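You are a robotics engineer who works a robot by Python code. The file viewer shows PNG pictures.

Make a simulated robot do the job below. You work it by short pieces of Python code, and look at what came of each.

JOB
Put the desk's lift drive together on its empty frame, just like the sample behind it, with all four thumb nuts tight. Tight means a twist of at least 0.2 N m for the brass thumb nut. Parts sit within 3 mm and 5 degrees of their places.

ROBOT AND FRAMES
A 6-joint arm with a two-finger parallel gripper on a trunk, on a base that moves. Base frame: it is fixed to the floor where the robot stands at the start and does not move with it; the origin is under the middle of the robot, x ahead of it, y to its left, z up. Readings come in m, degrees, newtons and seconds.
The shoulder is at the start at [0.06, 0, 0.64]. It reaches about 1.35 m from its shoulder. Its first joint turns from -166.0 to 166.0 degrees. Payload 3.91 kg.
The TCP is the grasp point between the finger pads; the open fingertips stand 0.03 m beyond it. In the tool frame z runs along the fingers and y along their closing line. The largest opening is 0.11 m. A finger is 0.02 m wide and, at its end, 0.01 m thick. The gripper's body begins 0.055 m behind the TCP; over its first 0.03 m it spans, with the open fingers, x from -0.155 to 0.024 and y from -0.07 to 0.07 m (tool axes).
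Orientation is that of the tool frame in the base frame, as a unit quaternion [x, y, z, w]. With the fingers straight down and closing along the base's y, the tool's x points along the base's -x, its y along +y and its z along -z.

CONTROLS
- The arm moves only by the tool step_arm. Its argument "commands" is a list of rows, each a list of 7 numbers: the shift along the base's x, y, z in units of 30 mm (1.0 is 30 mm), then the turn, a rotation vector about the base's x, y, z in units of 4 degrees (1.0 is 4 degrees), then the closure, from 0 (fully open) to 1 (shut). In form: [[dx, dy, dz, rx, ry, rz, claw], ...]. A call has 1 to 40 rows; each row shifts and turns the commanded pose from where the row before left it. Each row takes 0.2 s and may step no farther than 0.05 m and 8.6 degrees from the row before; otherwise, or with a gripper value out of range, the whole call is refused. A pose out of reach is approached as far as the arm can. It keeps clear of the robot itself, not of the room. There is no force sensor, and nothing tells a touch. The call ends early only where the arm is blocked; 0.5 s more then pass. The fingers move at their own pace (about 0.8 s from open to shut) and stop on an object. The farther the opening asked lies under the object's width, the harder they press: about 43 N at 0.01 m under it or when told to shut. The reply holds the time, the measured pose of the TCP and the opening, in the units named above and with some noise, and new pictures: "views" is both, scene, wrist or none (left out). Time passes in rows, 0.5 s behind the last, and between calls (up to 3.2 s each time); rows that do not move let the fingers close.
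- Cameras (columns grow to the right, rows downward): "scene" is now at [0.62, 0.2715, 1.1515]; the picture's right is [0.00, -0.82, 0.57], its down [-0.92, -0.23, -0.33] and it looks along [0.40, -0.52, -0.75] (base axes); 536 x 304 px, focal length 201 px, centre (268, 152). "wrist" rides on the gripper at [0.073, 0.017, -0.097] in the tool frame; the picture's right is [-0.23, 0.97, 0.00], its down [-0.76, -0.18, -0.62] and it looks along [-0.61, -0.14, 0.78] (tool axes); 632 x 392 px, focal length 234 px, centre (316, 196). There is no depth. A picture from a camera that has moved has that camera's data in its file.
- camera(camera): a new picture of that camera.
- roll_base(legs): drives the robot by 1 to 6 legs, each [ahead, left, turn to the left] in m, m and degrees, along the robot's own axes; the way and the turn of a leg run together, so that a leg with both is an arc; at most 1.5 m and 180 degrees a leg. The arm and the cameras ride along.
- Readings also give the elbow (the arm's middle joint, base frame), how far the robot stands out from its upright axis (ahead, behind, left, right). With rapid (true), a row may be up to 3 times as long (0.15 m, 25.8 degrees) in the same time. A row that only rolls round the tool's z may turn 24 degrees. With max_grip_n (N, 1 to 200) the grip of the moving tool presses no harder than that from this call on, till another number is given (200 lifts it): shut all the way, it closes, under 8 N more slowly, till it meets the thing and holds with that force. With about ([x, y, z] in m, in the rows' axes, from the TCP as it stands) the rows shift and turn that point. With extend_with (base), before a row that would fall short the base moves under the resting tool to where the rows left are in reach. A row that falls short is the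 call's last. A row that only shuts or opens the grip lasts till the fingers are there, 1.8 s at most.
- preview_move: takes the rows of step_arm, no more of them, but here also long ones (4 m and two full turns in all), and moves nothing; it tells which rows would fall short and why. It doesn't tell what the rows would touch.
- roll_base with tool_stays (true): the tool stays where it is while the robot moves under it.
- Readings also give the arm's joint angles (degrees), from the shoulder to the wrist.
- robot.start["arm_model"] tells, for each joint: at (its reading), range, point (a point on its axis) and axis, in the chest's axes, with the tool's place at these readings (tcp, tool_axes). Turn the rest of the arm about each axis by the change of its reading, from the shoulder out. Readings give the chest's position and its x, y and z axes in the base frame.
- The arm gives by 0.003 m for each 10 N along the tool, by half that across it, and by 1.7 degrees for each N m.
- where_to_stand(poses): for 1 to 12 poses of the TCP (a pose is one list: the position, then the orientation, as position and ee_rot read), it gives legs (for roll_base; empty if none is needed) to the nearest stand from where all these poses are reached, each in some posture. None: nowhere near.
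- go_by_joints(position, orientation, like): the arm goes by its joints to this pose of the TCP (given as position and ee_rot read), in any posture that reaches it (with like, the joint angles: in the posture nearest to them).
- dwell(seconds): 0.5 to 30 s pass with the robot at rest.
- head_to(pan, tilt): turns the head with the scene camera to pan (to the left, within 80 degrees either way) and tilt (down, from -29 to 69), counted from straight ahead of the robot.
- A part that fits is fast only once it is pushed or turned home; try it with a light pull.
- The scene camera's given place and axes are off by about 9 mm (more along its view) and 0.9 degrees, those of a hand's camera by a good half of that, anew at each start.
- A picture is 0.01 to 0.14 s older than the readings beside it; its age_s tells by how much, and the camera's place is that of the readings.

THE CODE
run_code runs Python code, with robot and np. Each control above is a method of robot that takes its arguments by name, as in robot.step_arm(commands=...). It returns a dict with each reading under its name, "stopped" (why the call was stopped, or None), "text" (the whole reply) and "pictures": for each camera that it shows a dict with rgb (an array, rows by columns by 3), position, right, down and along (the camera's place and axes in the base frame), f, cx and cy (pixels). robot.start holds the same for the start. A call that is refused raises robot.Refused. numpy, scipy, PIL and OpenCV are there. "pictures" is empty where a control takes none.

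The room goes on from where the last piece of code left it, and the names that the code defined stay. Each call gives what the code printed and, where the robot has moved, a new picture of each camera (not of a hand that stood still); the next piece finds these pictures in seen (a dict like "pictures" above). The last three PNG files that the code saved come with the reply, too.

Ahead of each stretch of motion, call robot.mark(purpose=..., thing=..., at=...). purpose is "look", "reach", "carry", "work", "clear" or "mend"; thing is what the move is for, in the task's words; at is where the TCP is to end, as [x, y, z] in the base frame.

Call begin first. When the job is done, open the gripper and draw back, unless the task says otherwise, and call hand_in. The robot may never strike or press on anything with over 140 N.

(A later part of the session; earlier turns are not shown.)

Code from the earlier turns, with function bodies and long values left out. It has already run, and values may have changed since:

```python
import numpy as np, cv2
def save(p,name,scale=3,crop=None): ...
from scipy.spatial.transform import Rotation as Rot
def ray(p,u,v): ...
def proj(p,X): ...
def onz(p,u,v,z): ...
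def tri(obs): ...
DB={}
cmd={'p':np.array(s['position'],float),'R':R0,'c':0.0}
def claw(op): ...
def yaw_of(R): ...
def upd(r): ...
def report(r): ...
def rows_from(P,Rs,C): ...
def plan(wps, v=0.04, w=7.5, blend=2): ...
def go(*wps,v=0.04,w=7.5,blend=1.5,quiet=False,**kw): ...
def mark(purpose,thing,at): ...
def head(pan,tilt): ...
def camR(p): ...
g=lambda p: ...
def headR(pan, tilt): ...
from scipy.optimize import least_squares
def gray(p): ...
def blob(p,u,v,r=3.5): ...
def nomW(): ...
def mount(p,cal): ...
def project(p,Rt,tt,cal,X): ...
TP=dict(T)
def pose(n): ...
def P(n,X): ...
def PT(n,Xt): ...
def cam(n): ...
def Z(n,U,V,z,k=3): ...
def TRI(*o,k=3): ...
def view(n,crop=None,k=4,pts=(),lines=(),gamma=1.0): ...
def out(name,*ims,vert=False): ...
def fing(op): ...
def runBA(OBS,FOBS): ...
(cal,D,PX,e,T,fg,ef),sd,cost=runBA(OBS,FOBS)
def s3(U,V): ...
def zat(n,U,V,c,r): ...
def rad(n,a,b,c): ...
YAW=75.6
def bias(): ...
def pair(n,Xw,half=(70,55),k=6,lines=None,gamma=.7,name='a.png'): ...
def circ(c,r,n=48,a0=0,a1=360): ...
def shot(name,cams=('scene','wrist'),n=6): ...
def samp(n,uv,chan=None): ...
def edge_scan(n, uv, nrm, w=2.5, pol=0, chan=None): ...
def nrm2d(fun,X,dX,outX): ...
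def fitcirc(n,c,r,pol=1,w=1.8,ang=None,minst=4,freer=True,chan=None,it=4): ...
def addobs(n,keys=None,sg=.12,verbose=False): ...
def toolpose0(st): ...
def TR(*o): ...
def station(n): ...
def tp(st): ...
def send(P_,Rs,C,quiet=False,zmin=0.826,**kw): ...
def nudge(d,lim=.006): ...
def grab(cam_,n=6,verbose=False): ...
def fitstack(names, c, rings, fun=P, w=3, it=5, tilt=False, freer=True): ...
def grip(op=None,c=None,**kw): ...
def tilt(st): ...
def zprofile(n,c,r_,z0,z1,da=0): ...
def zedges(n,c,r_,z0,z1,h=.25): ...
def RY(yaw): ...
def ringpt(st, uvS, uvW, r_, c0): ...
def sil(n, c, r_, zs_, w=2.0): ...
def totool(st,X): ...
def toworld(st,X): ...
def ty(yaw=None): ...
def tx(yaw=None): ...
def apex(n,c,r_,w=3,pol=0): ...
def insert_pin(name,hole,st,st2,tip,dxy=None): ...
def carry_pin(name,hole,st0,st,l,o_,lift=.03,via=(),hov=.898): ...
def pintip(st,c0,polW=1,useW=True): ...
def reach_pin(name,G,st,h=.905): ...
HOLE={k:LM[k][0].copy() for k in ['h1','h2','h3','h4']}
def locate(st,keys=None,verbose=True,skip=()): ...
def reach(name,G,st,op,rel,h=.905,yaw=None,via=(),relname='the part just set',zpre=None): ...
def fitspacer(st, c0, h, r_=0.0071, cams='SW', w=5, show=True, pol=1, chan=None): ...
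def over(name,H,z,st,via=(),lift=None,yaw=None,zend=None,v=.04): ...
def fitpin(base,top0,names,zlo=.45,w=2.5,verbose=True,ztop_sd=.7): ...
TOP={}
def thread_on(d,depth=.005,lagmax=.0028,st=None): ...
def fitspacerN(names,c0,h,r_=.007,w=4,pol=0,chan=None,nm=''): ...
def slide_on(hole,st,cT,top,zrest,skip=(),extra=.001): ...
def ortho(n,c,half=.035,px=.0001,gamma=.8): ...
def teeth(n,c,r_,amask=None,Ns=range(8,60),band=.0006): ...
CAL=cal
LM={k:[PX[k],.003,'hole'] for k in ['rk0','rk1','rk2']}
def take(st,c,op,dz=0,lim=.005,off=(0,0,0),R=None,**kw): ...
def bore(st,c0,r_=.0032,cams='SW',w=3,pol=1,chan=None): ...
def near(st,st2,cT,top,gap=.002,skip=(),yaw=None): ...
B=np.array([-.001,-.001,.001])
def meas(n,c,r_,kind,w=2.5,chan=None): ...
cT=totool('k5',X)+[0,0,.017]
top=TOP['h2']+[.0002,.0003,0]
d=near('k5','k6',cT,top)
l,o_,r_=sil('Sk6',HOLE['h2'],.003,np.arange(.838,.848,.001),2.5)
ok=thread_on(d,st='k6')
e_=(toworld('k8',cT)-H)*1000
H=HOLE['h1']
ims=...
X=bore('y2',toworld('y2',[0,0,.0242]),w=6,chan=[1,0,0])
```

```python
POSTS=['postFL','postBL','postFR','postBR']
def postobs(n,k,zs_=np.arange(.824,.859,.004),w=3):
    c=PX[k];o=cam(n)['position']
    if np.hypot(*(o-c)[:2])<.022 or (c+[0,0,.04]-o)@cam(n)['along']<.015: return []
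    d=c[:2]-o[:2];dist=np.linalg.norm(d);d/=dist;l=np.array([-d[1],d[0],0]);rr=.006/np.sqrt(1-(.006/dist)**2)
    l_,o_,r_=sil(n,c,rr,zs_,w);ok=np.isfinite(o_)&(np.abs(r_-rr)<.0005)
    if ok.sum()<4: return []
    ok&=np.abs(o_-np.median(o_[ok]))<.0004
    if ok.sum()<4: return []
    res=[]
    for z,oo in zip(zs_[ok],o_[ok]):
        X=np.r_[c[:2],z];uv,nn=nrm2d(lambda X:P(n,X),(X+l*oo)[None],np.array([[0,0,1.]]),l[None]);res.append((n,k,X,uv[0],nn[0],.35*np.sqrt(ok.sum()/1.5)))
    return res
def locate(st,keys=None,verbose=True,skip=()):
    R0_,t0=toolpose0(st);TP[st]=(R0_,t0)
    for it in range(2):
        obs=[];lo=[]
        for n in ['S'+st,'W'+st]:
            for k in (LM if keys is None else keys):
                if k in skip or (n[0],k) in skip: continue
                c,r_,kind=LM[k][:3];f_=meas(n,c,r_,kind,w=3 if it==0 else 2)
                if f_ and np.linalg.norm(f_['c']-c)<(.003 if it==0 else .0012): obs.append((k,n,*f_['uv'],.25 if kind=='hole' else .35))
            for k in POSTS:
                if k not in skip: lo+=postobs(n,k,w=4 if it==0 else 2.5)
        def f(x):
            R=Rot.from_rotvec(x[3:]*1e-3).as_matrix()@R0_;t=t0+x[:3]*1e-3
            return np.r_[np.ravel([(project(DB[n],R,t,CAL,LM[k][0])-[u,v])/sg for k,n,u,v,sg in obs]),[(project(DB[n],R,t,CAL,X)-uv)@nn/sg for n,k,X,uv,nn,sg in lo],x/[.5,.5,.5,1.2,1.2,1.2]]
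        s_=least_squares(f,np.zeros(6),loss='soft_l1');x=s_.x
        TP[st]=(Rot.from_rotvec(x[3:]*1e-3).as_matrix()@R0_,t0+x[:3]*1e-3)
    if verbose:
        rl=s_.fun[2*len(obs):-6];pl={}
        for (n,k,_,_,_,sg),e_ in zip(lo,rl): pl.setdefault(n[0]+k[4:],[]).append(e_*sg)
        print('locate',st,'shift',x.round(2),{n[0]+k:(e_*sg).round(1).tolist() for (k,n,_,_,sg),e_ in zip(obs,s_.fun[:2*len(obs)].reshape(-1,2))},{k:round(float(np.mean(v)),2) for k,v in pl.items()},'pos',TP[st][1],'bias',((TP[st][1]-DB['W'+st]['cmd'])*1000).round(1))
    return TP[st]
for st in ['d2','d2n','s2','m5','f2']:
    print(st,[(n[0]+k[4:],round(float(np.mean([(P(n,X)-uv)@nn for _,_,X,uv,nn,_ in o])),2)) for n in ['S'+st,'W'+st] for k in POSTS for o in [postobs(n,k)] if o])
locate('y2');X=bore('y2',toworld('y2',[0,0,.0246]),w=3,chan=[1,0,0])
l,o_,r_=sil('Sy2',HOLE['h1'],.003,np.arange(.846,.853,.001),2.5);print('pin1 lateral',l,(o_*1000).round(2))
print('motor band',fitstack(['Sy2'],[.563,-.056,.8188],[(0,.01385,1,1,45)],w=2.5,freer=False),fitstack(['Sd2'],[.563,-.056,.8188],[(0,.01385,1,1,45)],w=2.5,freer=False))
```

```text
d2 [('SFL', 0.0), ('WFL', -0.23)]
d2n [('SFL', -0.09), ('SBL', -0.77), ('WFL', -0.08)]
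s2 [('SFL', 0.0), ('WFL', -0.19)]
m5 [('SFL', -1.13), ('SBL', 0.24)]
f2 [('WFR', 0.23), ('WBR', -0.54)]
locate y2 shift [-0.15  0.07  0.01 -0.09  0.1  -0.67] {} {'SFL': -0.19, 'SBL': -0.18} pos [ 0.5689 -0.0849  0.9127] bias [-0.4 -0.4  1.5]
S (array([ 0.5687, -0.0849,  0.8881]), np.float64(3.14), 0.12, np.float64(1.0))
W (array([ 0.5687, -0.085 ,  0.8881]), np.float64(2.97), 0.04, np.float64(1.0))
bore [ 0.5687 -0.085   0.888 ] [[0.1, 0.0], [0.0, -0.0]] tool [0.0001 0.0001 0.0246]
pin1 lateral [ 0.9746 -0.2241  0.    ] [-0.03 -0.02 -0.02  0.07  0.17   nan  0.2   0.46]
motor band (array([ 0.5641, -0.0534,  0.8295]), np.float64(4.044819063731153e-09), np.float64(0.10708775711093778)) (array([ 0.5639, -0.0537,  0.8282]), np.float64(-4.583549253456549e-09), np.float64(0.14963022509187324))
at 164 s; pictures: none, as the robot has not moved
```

```python
cT=totool('y2',X)+[0,0,.017];top=TOP['h1']+[-.0001,.0001,0]
d=near('y2','y3',cT,top)
ok=thread_on(d,st='y3')
if ok:
    z0=cmd['p'][2]-(top[2]-.005-(.8147+.036))
    xy=cmd['p'][:2].copy()
    go(dict(p=[*xy,z0+.002],v=.006),dict(p=[*xy,z0-.0035],v=.003),blend=1)
    shot('y4');locate('y4');e_=(toworld('y4',cT)-H)*1000;print('bottom above plate',e_)
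    if e_[2]<34.5:
        go(dict(p=cmd['p']+[-np.clip(e_[0],-.6,.6)*1e-3,-np.clip(e_[1],-.6,.6)*1e-3,(28-e_[2]-1.2)*1e-3],v=.003),blend=1)
        shot('y5');locate('y5');e_=(toworld('y5',cT)-H)*1000;print('bottom above plate',e_)
        out('a.png',view('Sy5',(170,100,380,304),4,gamma=.7),view('Wy5',(240,10,420,224),4))
```

```text
locate y3 shift [ 0.18  0.1   0.    0.01 -0.06  0.34] {} {'SFL': 0.08, 'SBL': 0.09} pos [ 0.5694 -0.0839  0.9071] bias [0.2 0.2 1.7]
offset mm [-0.63 -0.67 -2.23]
lag mm 1.1
t 167.0 pos [0.5694, -0.0846, 0.8894] err mm [0.8 0.2 2.3] rot err [0.08 0.28 0.27] yaw 75.9 open 0.0411 J [9.6, -6.2, 0.0, 115.6, 0.1, 70.5, -85.4] stopped None
wrist [0.008 0.008 0.115 0.008 0.01  0.006 0.   ] [1, 3, 4, 5, 6] [[0.5335, -0.15, 0.987], [0.5335, -0.15, 0.987]]
locate y4 shift [-0.    0.01  0.   -0.04  0.01 -0.  ] {} {'SFL': -0.0} pos [ 0.569  -0.0844  0.8901] bias [0.4 0.4 3. ]
bottom above plate [ 0.1754  0.3058 33.8015]
t 168.0 pos [0.5687, -0.0835, 0.8865] err mm [0.3 1.6 6.4] rot err [ 0.2  -0.06  0.27] yaw 75.9 open 0.0408 J [9.5, -6.2, 0.0, 115.9, 0.3, 70.0, -85.4] stopped None
locate y5 shift [ 0.02  0.17  0.   -0.03  0.01 -0.04] {} {'SFL': 0.01} pos [ 0.5692 -0.0832  0.8873] bias [0.8 1.8 7.2]
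bottom above plate [ 0.6303  1.5238 30.9857]
at 168 s; pictures: scene, wrist, a.png
```

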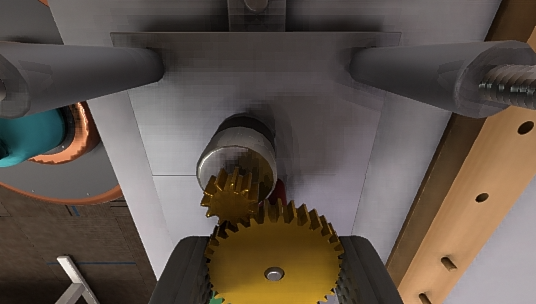

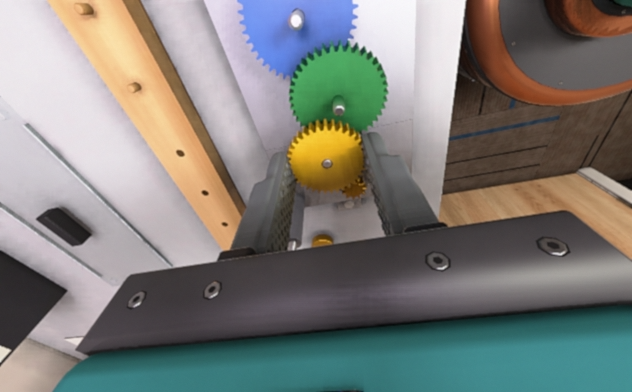

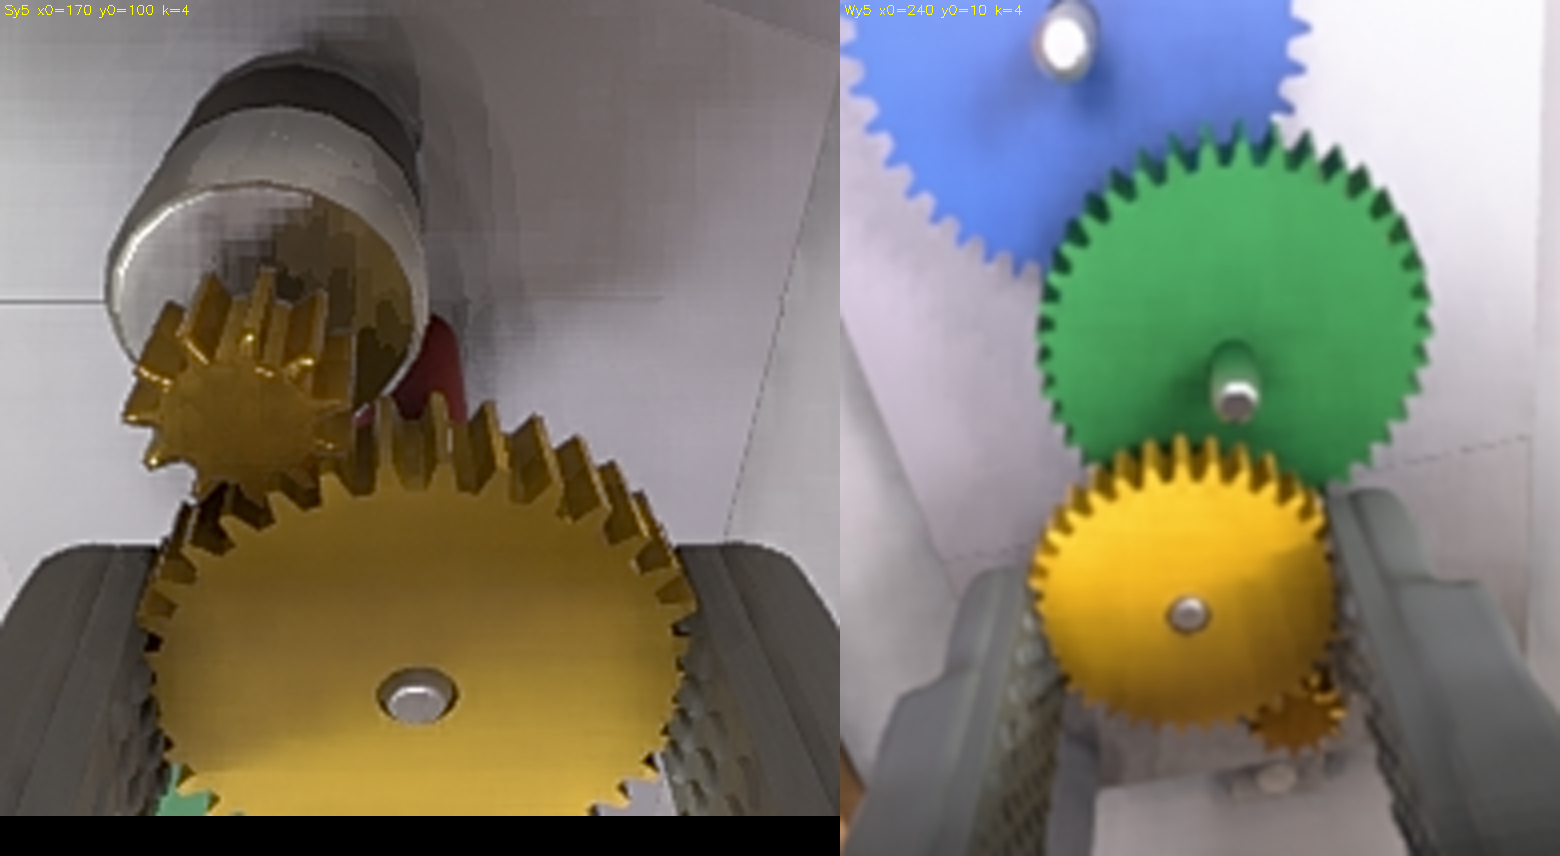

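```python
for st in ['y2','y3','y4','y5']:
    n='W'+st;f_=None
    gc=HOLE['h2']+[.0006,.001,.036]
    best=max(((abs(teeth(n,gc+[dx,dy,0],.025,(255,110),Ns=[40])[1]),dx,dy) for dx in np.arange(-.0012,.0013,.0003) for dy in np.arange(-.0015,.0016,.0003)))
    print(st,'green',np.round(best,4),teeth(n,gc+[best[1],best[2],0],.025,(255,110),Ns=[40]),'blue',teeth(n,HOLE['h3']+[0,.0008,.027],.027,(0,50),Ns=[43]),'motor',teeth('S'+st,[.5632,-.056,.8597],.0074,(130,100),Ns=range(9,15),band=.0004))
out('a.png',*[ortho('W'+st,[.556,-.105,.8506],half=.045,px=.0002) for st in ['y2','y3','y4','y5']])
out('b.png',*[ortho('S'+st,[.5645,-.063,.8597],half=.02,px=.00009,gamma=.6) for st in ['y2','y3','y4','y5']])
```

```text
y2 green [14.1     0.0006  0.0006] (40, np.float64(14.1), np.float64(-0.08)) blue (43, np.float64(7.7), np.float64(-1.77)) motor (10, np.float64(8.8), np.float64(-6.95))
y3 green [13.6     0.0003  0.0009] (40, np.float64(13.6), np.float64(0.1)) blue (43, np.float64(6.9), np.float64(-1.61)) motor (10, np.float64(8.6), np.float64(-7.15))
y4 green [11.9     0.0009  0.0015] (40, np.float64(11.9), np.float64(0.13)) blue (43, np.float64(8.5), np.float64(-1.75)) motor (10, np.float64(7.0), np.float64(-7.95))
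y5 green [ 4.9    -0.      0.0015] (40, np.float64(4.9), np.float64(-1.28)) blue (43, np.float64(8.4), np.float64(-1.94)) motor (10, np.float64(4.7), np.float64(-7.36))
at 168 s; pictures: a.png, b.png
```

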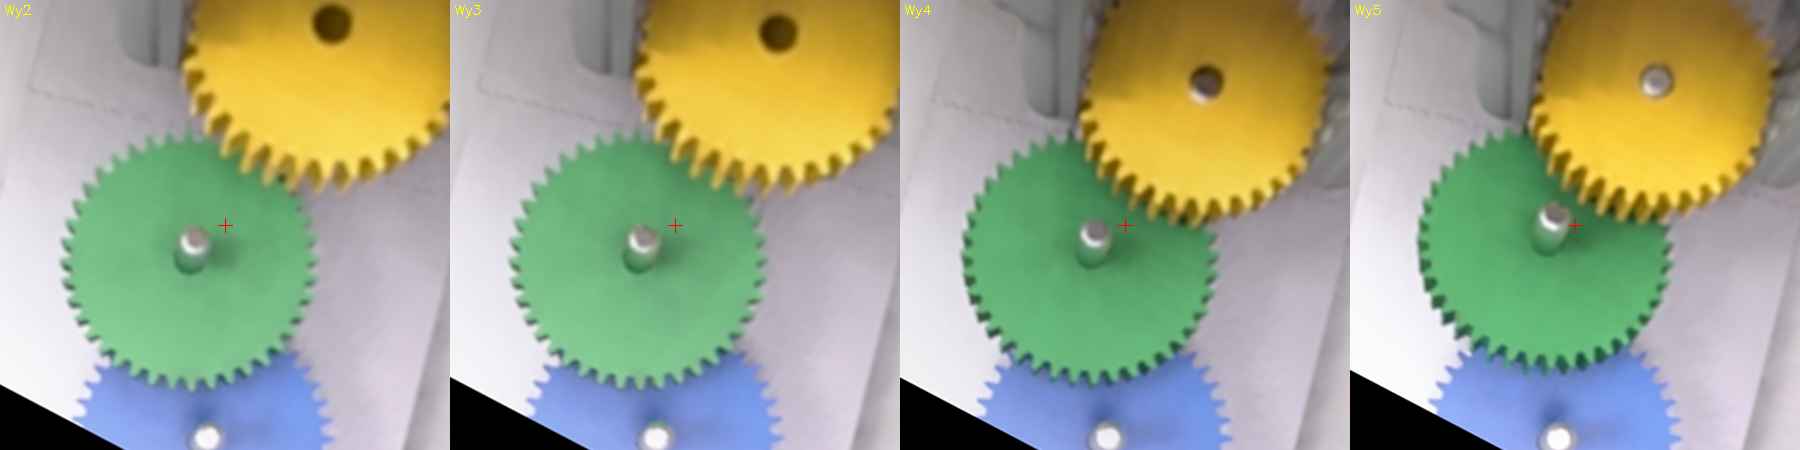

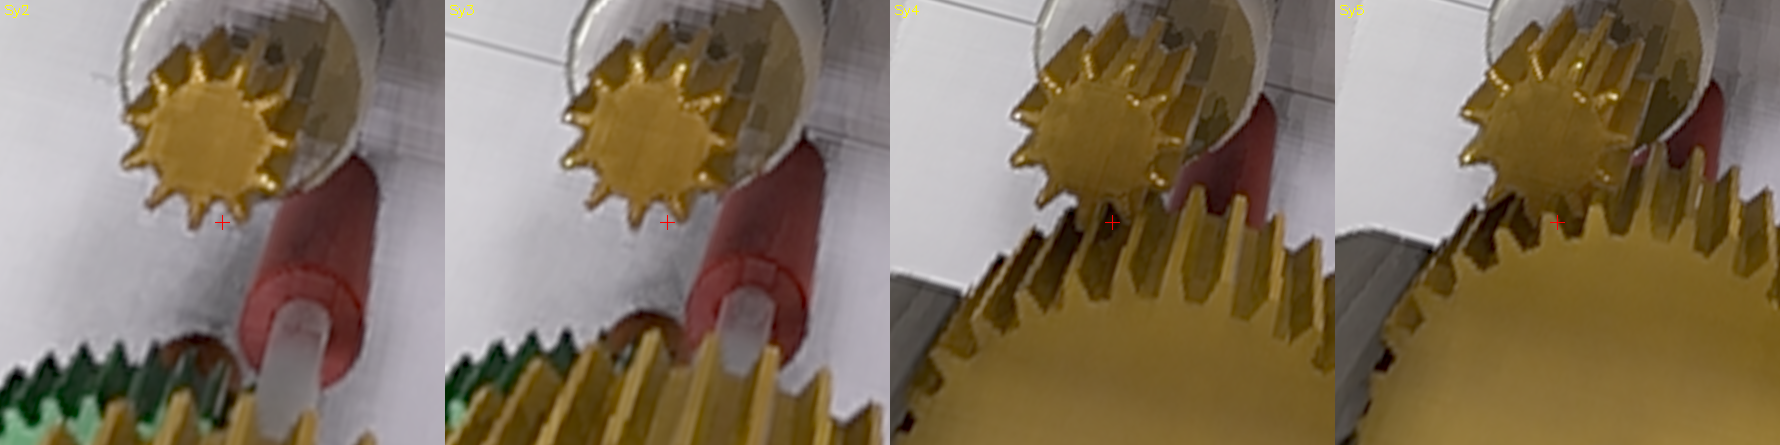

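```python
mark('mend','the yellow gear, lifted off the green rim',[.5688,-.0846,.8945])
go(dict(p=cmd['p']+[.0002,.0003,.0125],v=.003),blend=1)
shot('y6');locate('y6');e_=(toworld('y6',cT)-H)*1000;print('bottom above plate',e_)
out('a.png',*[ortho('W'+st,[.553,-.112,.8506],half=.045,px=.00015) for st in ['y3','y5','y6']])
out('b.png',view('Sy6',(170,100,380,304),4,gamma=.7),view('Wy6',(240,0,420,214),4))
```

```text
t 169.6 pos [0.5672, -0.084, 0.8948] err mm [-1.4  0.8  2.2] rot err [0.06 0.12 0.11] yaw 75.7 open 0.0407 J [9.5, -6.5, 0.0, 115.4, 0.0, 70.7, -85.2] stopped None
wrist [0.008 0.009 0.009 0.097 0.008 0.008 0.   ] [1, 2, 4, 5, 6] [[0.534, -0.1502, 0.9905], [0.534, -0.1502, 0.9905]]
locate y6 shift [-0.3  -0.15  0.01 -0.14  0.1  -0.83] {} {'SFL': -0.14, 'SBL': -0.2} pos [ 0.568  -0.0844  0.8944] bias [-0.7  0.4  1.8]
bottom above plate [-0.7706  0.2194 38.1304]
at 170 s; pictures: scene, wrist, a.png, b.png
```

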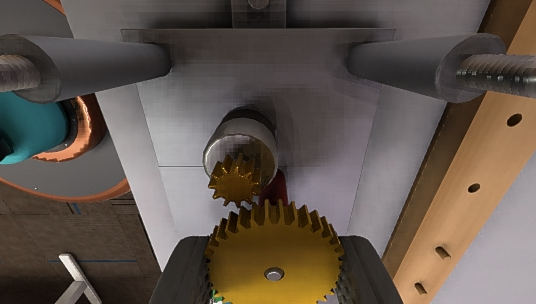

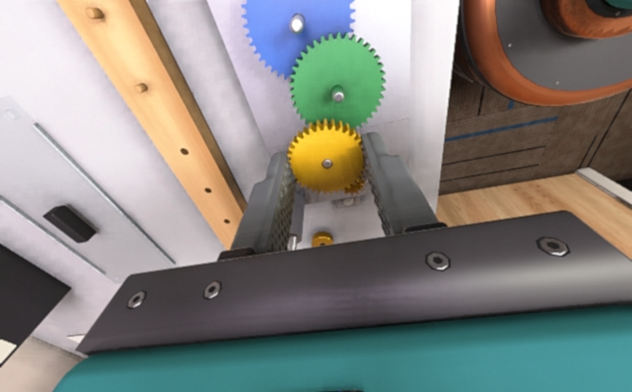

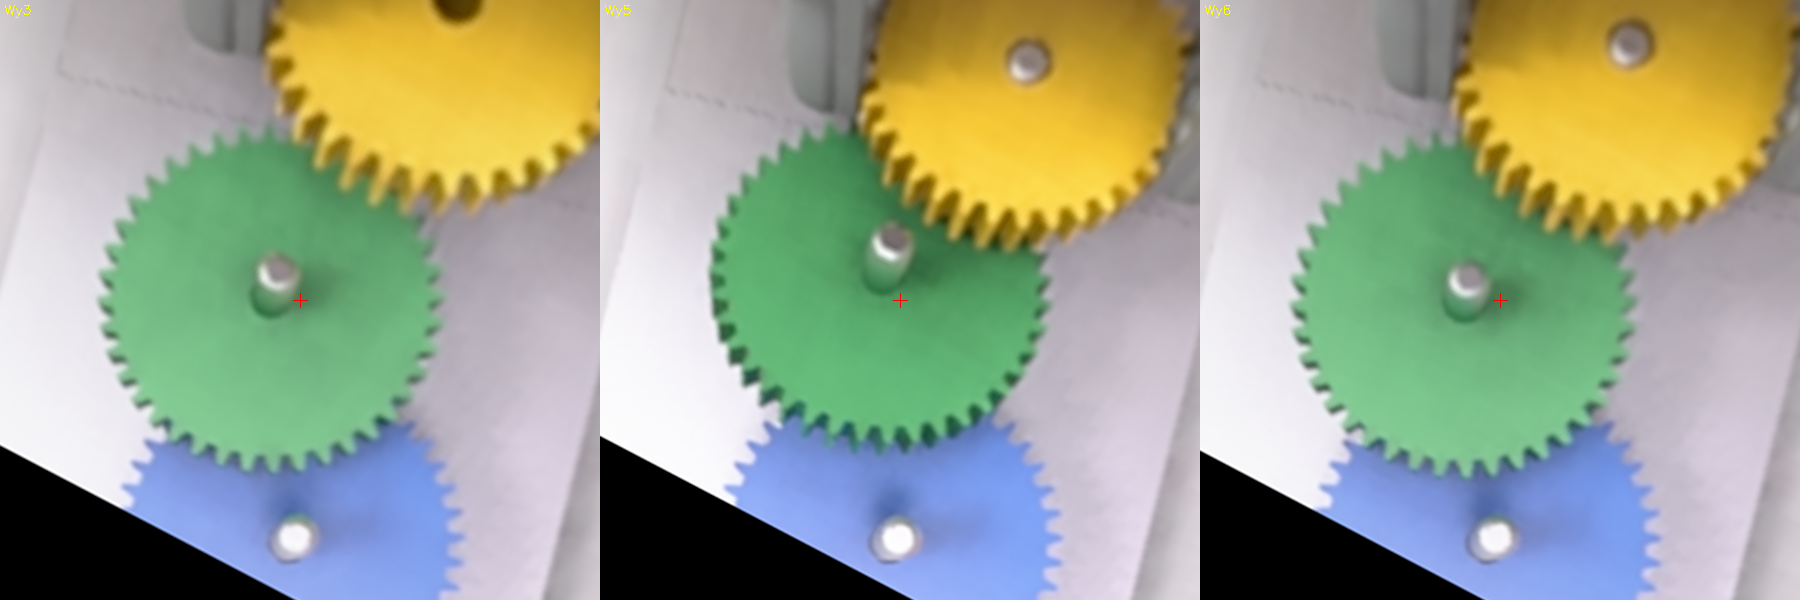

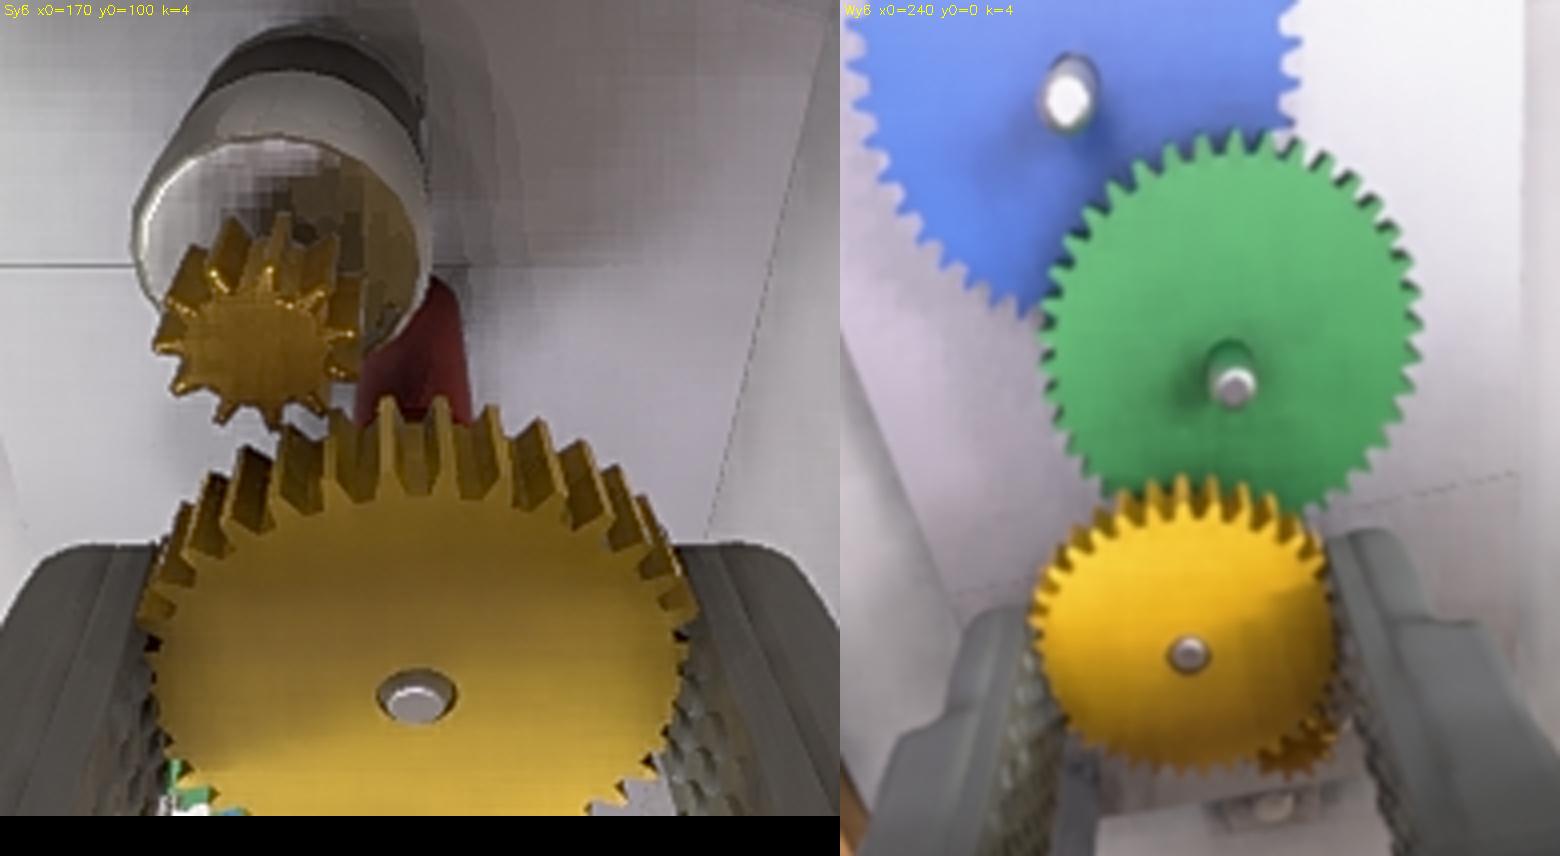

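```python
def greenpos(st):
    n='W'+st;gc=HOLE['h2']+[0,0,.036]
    best=max(((abs(teeth(n,gc+[dx,dy,0],.025,(255,110),Ns=[40])[1]),dx,dy) for dx in np.arange(-.0015,.0031,.0003) for dy in np.arange(-.0015,.004,.0003)))
    return np.round(np.array(best[1:])*1000,1),best[0],teeth(n,gc+[best[1],best[2],0],.025,(255,110),Ns=[40])[2]
print(greenpos('y3'),greenpos('y4'),greenpos('y6'))
mark('carry','the yellow gear',[H[0],H[1],.884])
p=cmd['p']+[.0014,.0002,0]
go(dict(p=p-[0,0,.001],n=1),dict(p=p-[0,0,.0045],v=.002),blend=1)
shot('y7');locate('y7');e_=(toworld('y7',cT)-H)*1000;print('bottom above plate',e_,'green',greenpos('y7'))
out('a.png',*[ortho('W'+st,[.553,-.112,.8506],half=.045,px=.00015) for st in ['y6','y7']])
out('b.png',view('Sy7',(170,100,380,304),4,gamma=.7),view('Wy7',(240,0,420,214),4))
```

```text
(array([0.9, 1.8]), np.float64(13.6), np.float64(0.04)) (array([1.5, 3. ]), np.float64(13.1), np.float64(0.33)) (array([-0.3,  1.2]), np.float64(14.2), np.float64(0.23))
t 170.7 pos [0.5693, -0.0843, 0.8894] err mm [-0.7  0.3  1.3] rot err [-0.19  0.07  0.18] yaw 75.8 open 0.0407 J [9.4, -6.2, 0.0, 115.7, -0.2, 70.3, -85.1] stopped None
wrist [0.05  0.007 0.007 0.008 0.019 0.006 0.   ] [1, 2, 3, 5, 6] [[0.5325, -0.1498, 0.9865], [0.5325, -0.1498, 0.9865]]
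locate y7 shift [ 0.01  0.06  0.   -0.02  0.   -0.02] {} {'SFL': 0.0} pos [ 0.5688 -0.0842  0.8896] bias [-1.2  0.3  1.5]
bottom above plate [ 0.0509  0.2409 33.2956] green (array([-0.6,  1.2]), np.float64(14.9), np.float64(0.24))
at 171 s; pictures: scene, wrist, a.png, b.png
```

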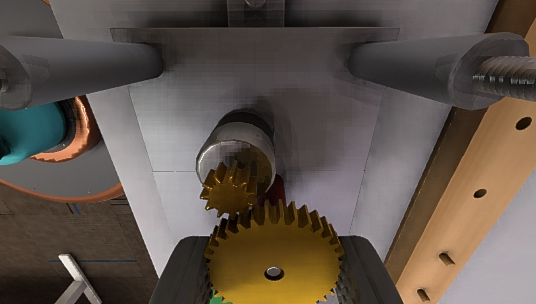

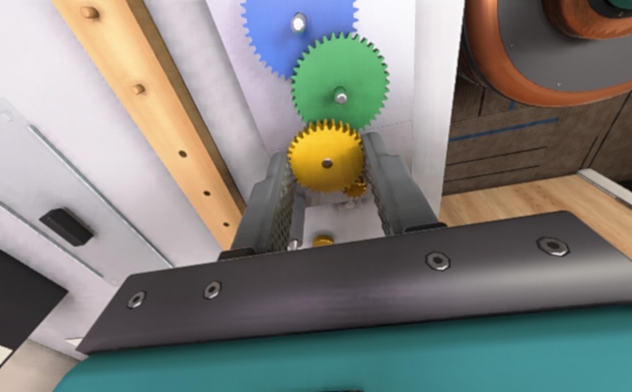

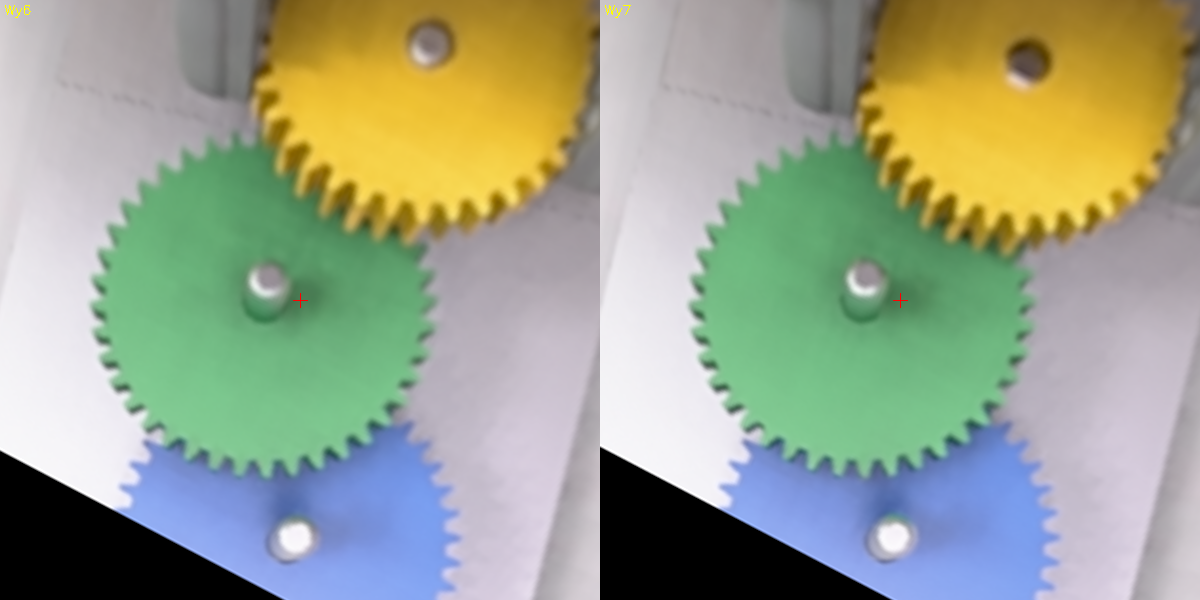

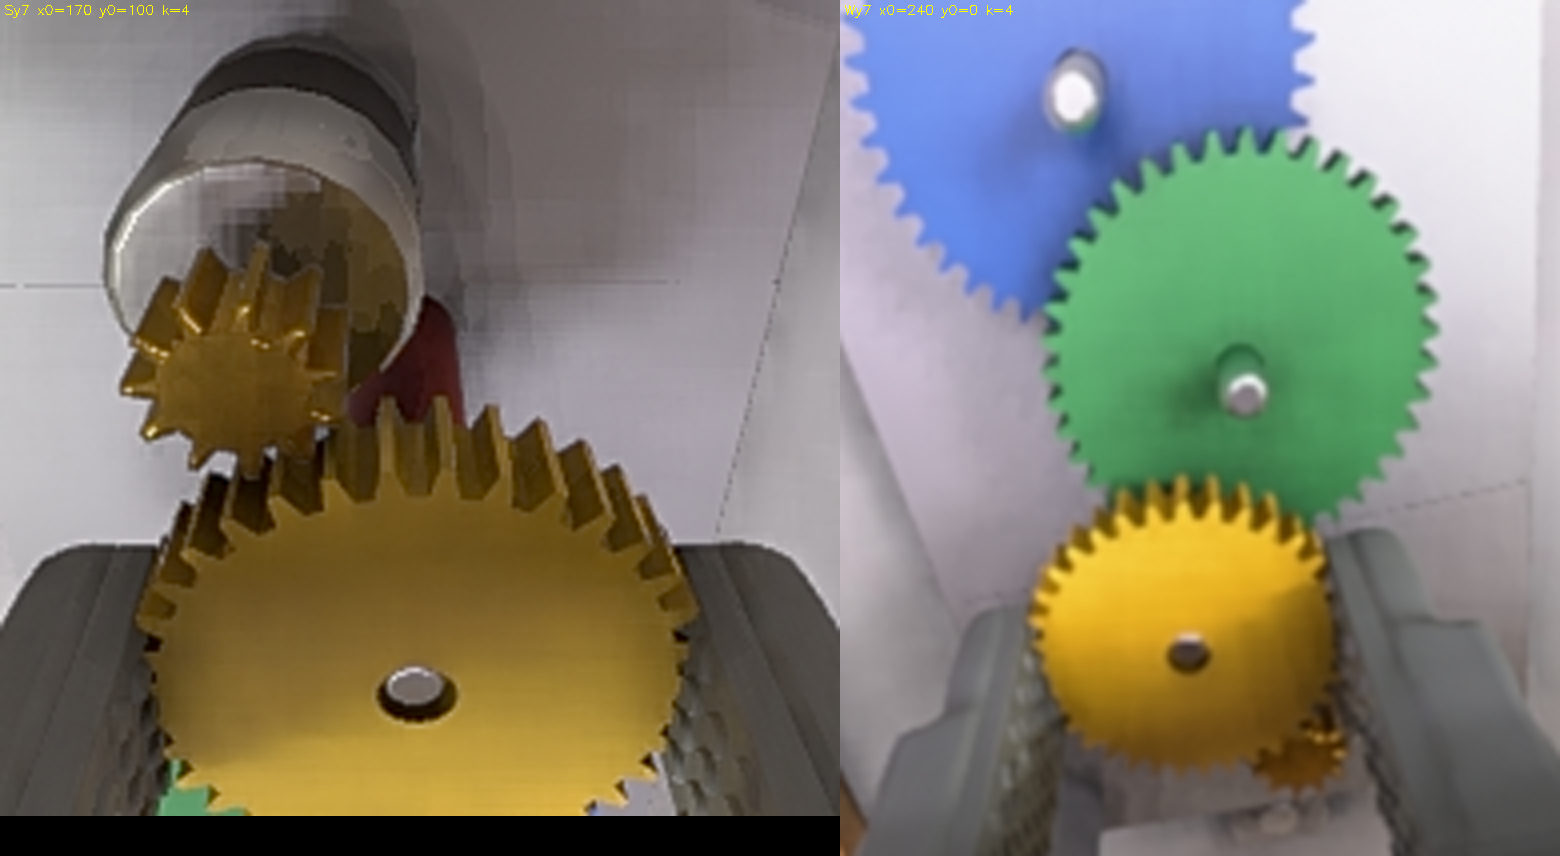

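```python
go(dict(p=cmd['p']+[0,0,-.0063],v=.002),blend=1)
shot('y8');locate('y8');e_=(toworld('y8',cT)-H)*1000;print('bottom above plate',e_,'green',greenpos('y8'))
out('b.png',view('Sy8',(170,100,380,304),4,gamma=.7),view('Wy8',(240,0,420,214),4))
```

```text
t 171.7 pos [0.5702, -0.0859, 0.8839] err mm [ 0.2 -1.3  2.1] rot err [-0.03  0.05  0.18] yaw 75.8 open 0.0407 J [9.4, -6.1, 0.0, 116.1, -0.1, 69.7, -85.1] stopped None
wrist [0.006 0.007 0.006 0.007 0.026 0.075 0.   ] [1, 2, 3, 4, 6] [[0.5338, -0.1496, 0.9821], [0.5338, -0.1496, 0.9821]]
locate y8 shift [-0.19  0.21 -0.07 -0.01  0.07 -1.46] {'WpostBL': [-0.0, -0.1]} {'SFL': -0.24, 'SBL': -0.18} pos [ 0.5693 -0.0845  0.8847] bias [-0.7  0.1  2.8]
bottom above plate [ 0.597   0.0915 28.3688] green (array([0.3, 0.9]), np.float64(15.3), np.float64(0.13))
at 172 s; pictures: scene, wrist, b.png
```

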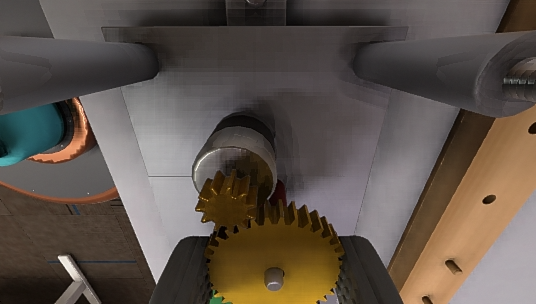

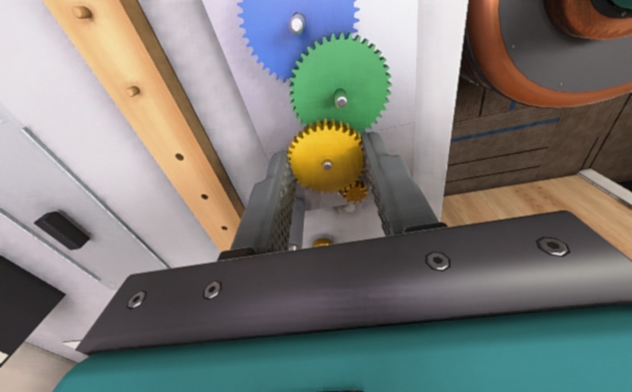

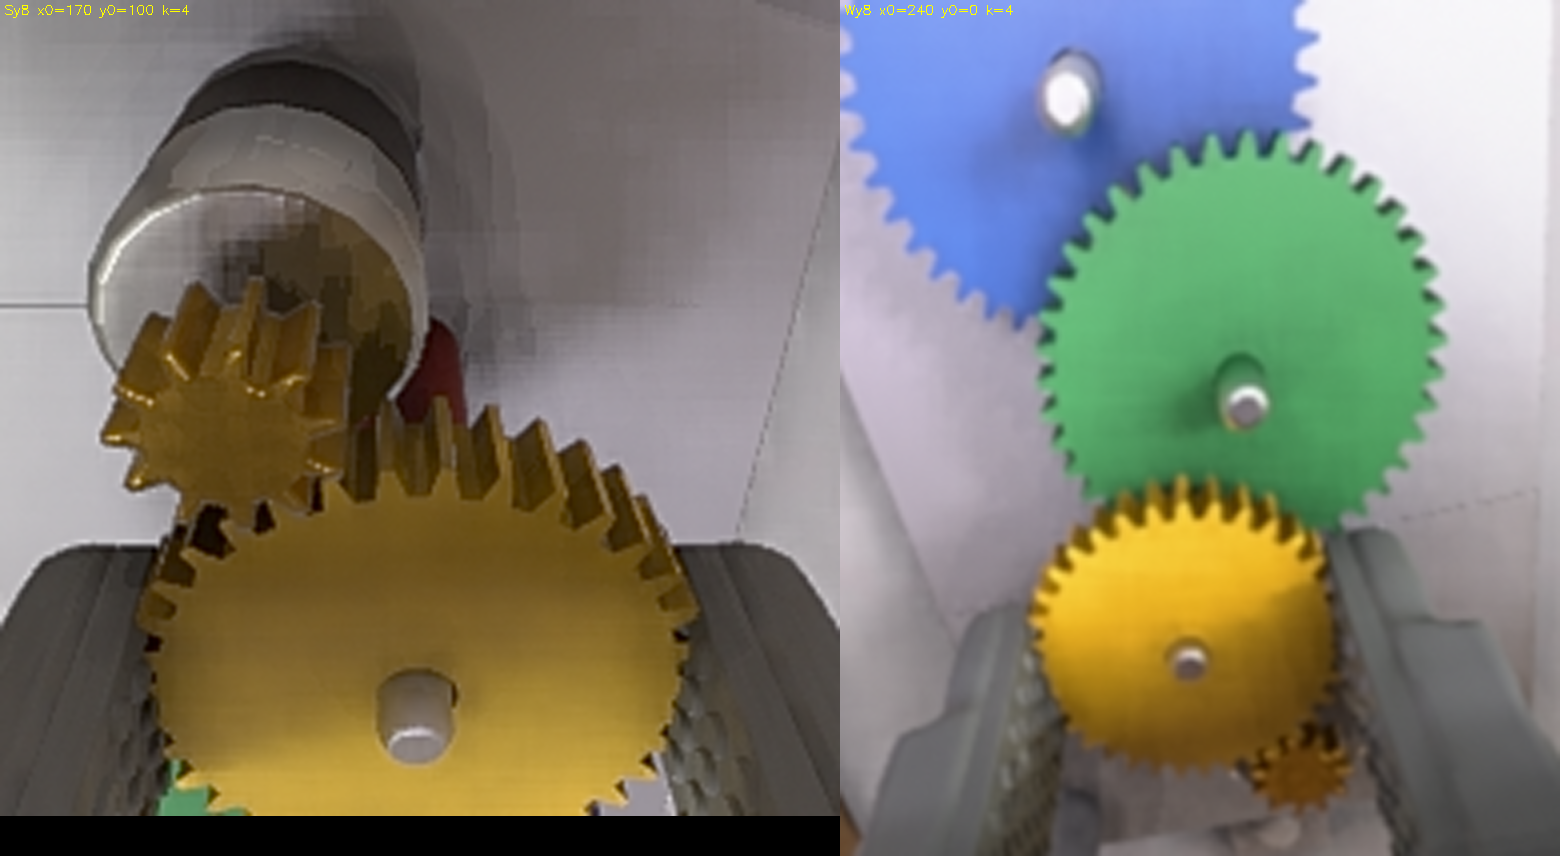

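```python
out('a.png',ortho('Sy8',[.565,-.064,.8598],half=.018,px=.00005,gamma=.55),ortho('Wy8',[.565,-.064,.8598],half=.018,px=.00005,gamma=.7))
def ortho2(n,c,yaw,hx,hy,px=.0002,gamma=1,lo=None):
    a=np.radians(yaw);e1=np.array([np.cos(a),np.sin(a),0]);e2=np.array([np.sin(a),-np.cos(a),0])
    Xg,Yg=np.meshgrid(np.arange(-hx,hx,px),np.arange(-hy,hy,px));X=np.asarray(c)+Xg[...,None]*e1+Yg[...,None]*e2;uv=P(n,X)
    im=cv2.remap(DB[n]['img'],(uv[...,0]-.5).astype(np.float32),(uv[...,1]-.5).astype(np.float32),cv2.INTER_CUBIC)
    if lo is not None: im=(im-lo[0])/(lo[1]-lo[0])*255
    im=(255*(np.clip(im,0,255)/255)**gamma).astype(np.uint8).copy();cv2.putText(im,n,(4,14),cv2.FONT_HERSHEY_SIMPLEX,.45,(255,255,0),1);return im
CC=np.array([.8593,-.1095,.803])
out('b.png',ortho2('Wm1',CC,YAW,.13,.07),ortho2('Wr1',CC,YAW,.13,.07),vert=True)
print('handle',TR(('Wr1',50,128),('Wq1',104,172)) )
out('c.png',view('Wq1',(60,150,170,240),7),view('Wr1',(15,105,125,195),7))
```

```text
handle (array([ 0.8518, -0.1301,  0.8102]), [[3.0, -1.5], [-2.3, 1.5]])
at 172 s; pictures: a.png, b.png, c.png
```

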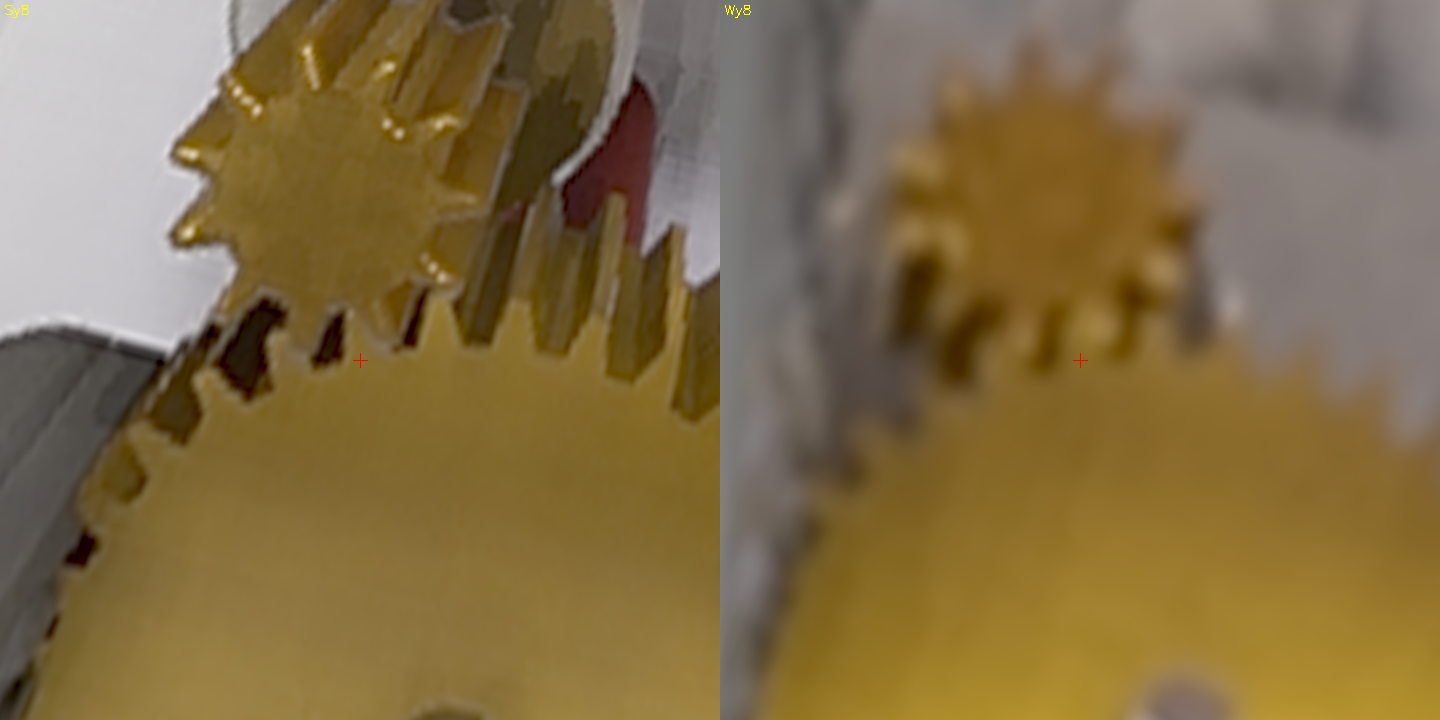

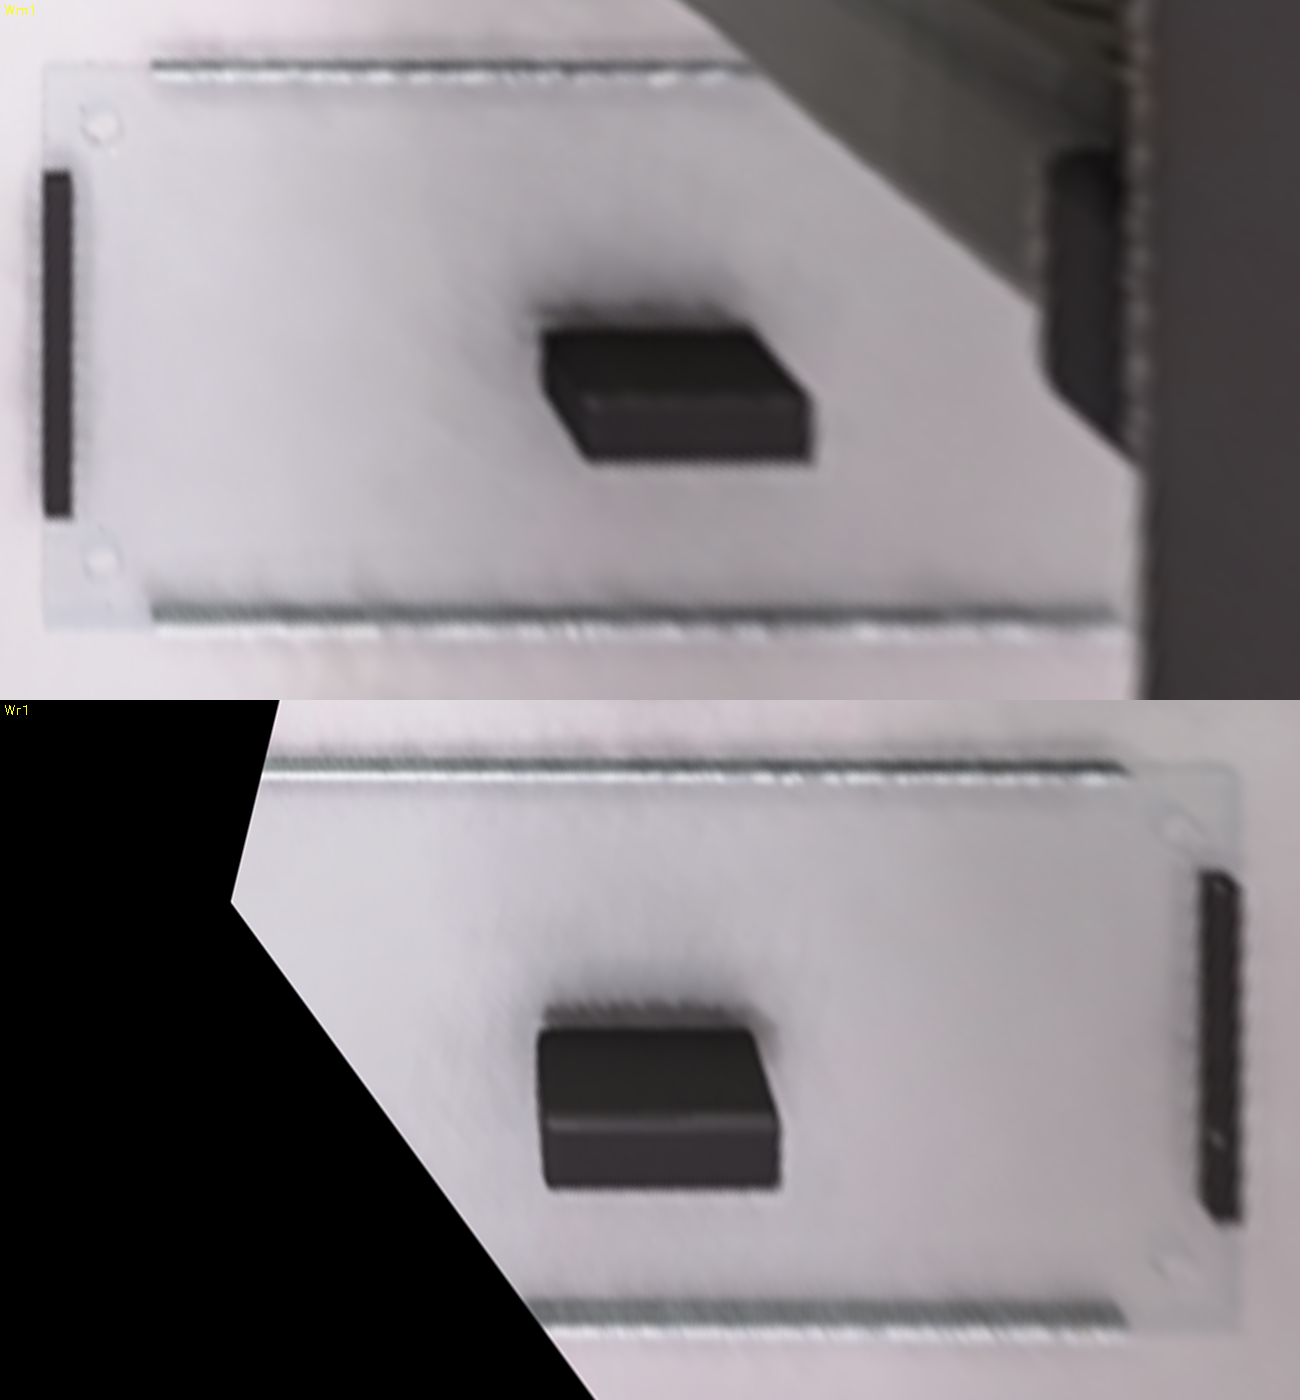

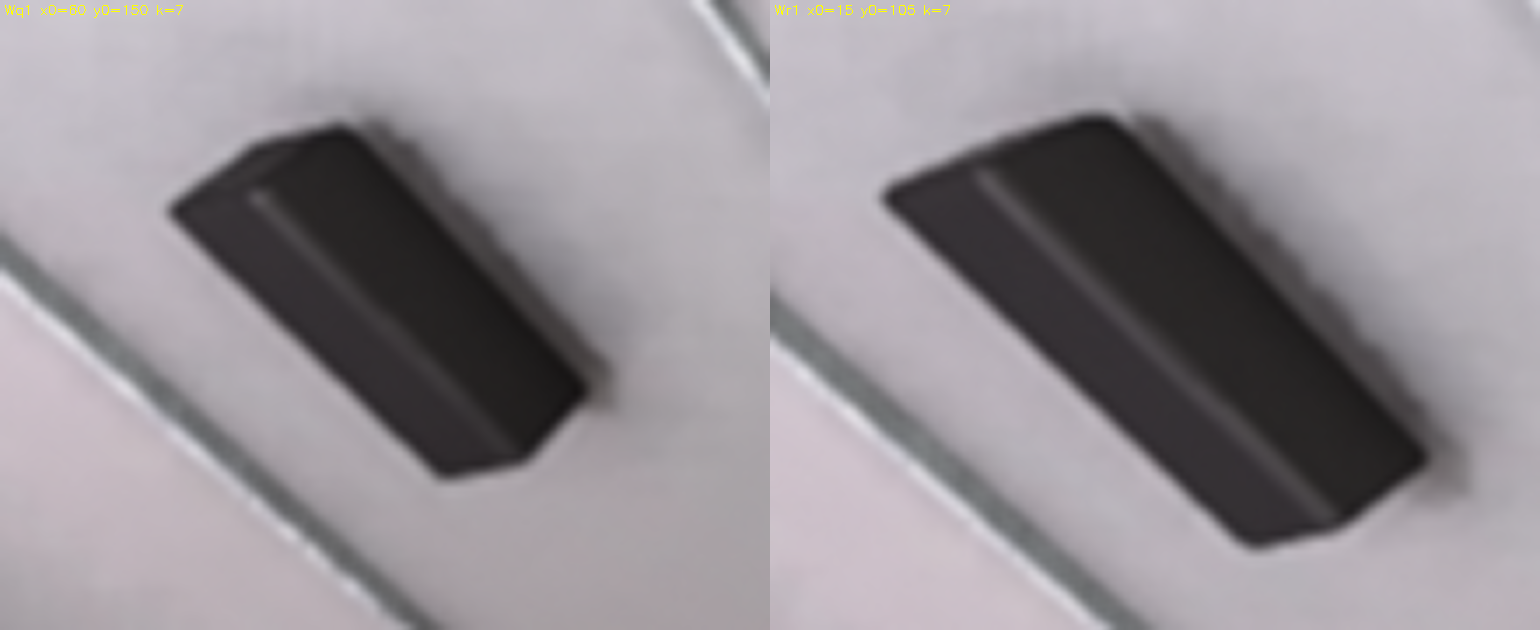

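```python
LM.pop('sp1',None)
mark('clear','the yellow gear',[.572,-.088,.925]);grip(op=.054,quiet=True)
go(dict(p=cmd['p']+[0,0,.025],v=.02),dict(p=[.575,-.088,.925],v=.02))
shot('z0');locate('z0')
G=np.array([.8581,-.1108,.843]);mark('reach','the cover',G)
go(dict(p=[.70,-.10,.92]),dict(p=np.r_[(G-B)[:2],.88],op=.03,yaw=YAW),dict(p=G-B,v=.02))
shot('z1');t=tp('z1')[1];print(t)
CC=np.array([.8581,-.1108,.8035])
out('a.png',ortho2('Sz1',CC,YAW,.08,.07,gamma=.6),ortho2('Wz1',CC,YAW,.08,.07))
out('b.png',view('Sz0',None,2,gamma=.7),view('Wz0',(216,0,456,240),2.5))
```

```text
t 173.5 pos [0.5725, -0.0871, 0.927] err mm [-2.5  0.9  2. ] rot err [-0.03  0.05  0.18] yaw 75.8 open 0.0536 J [9.7, -6.6, 0.0, 112.0, -0.1, 74.3, -85.4] stopped None
wrist [0.018 0.016 0.016 0.007 0.011 0.011 0.   ] [1, 3, 4, 5, 6] [[0.5382, -0.1522, 1.024], [0.5382, -0.1522, 1.024]]
locate z0 shift [ 0.42 -0.53  0.04 -0.09 -0.31 -1.01] {'SpostFR': [0.3, 0.0], 'SpostBR': [-0.1, 0.0], 'WpostBL': [-0.1, 0.1]} {'SFL': -0.3, 'SBL': -0.32, 'WBL': -0.04} pos [ 0.5736 -0.0875  0.9274] bias [-1.4  0.5  2.4]
t 176.4 pos [0.8603, -0.1107, 0.8427] err mm [ 1.2 -0.9  0.7] rot err [-0.08  0.3  -0.14] yaw 75.5 open 0.0302 J [7.8, 22.1, 0.0, 85.2, -0.2, 72.3, -83.4] stopped None
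wrist [0.007 0.021 0.012 0.007 0.007 0.007 0.   ] [3, 4, 5, 6] [[0.8242, -0.1762, 0.9402], [0.8242, -0.1762, 0.9402]]
[ 0.8599 -0.1105  0.8433]
at 176 s; pictures: scene, wrist, a.png, b.png
```

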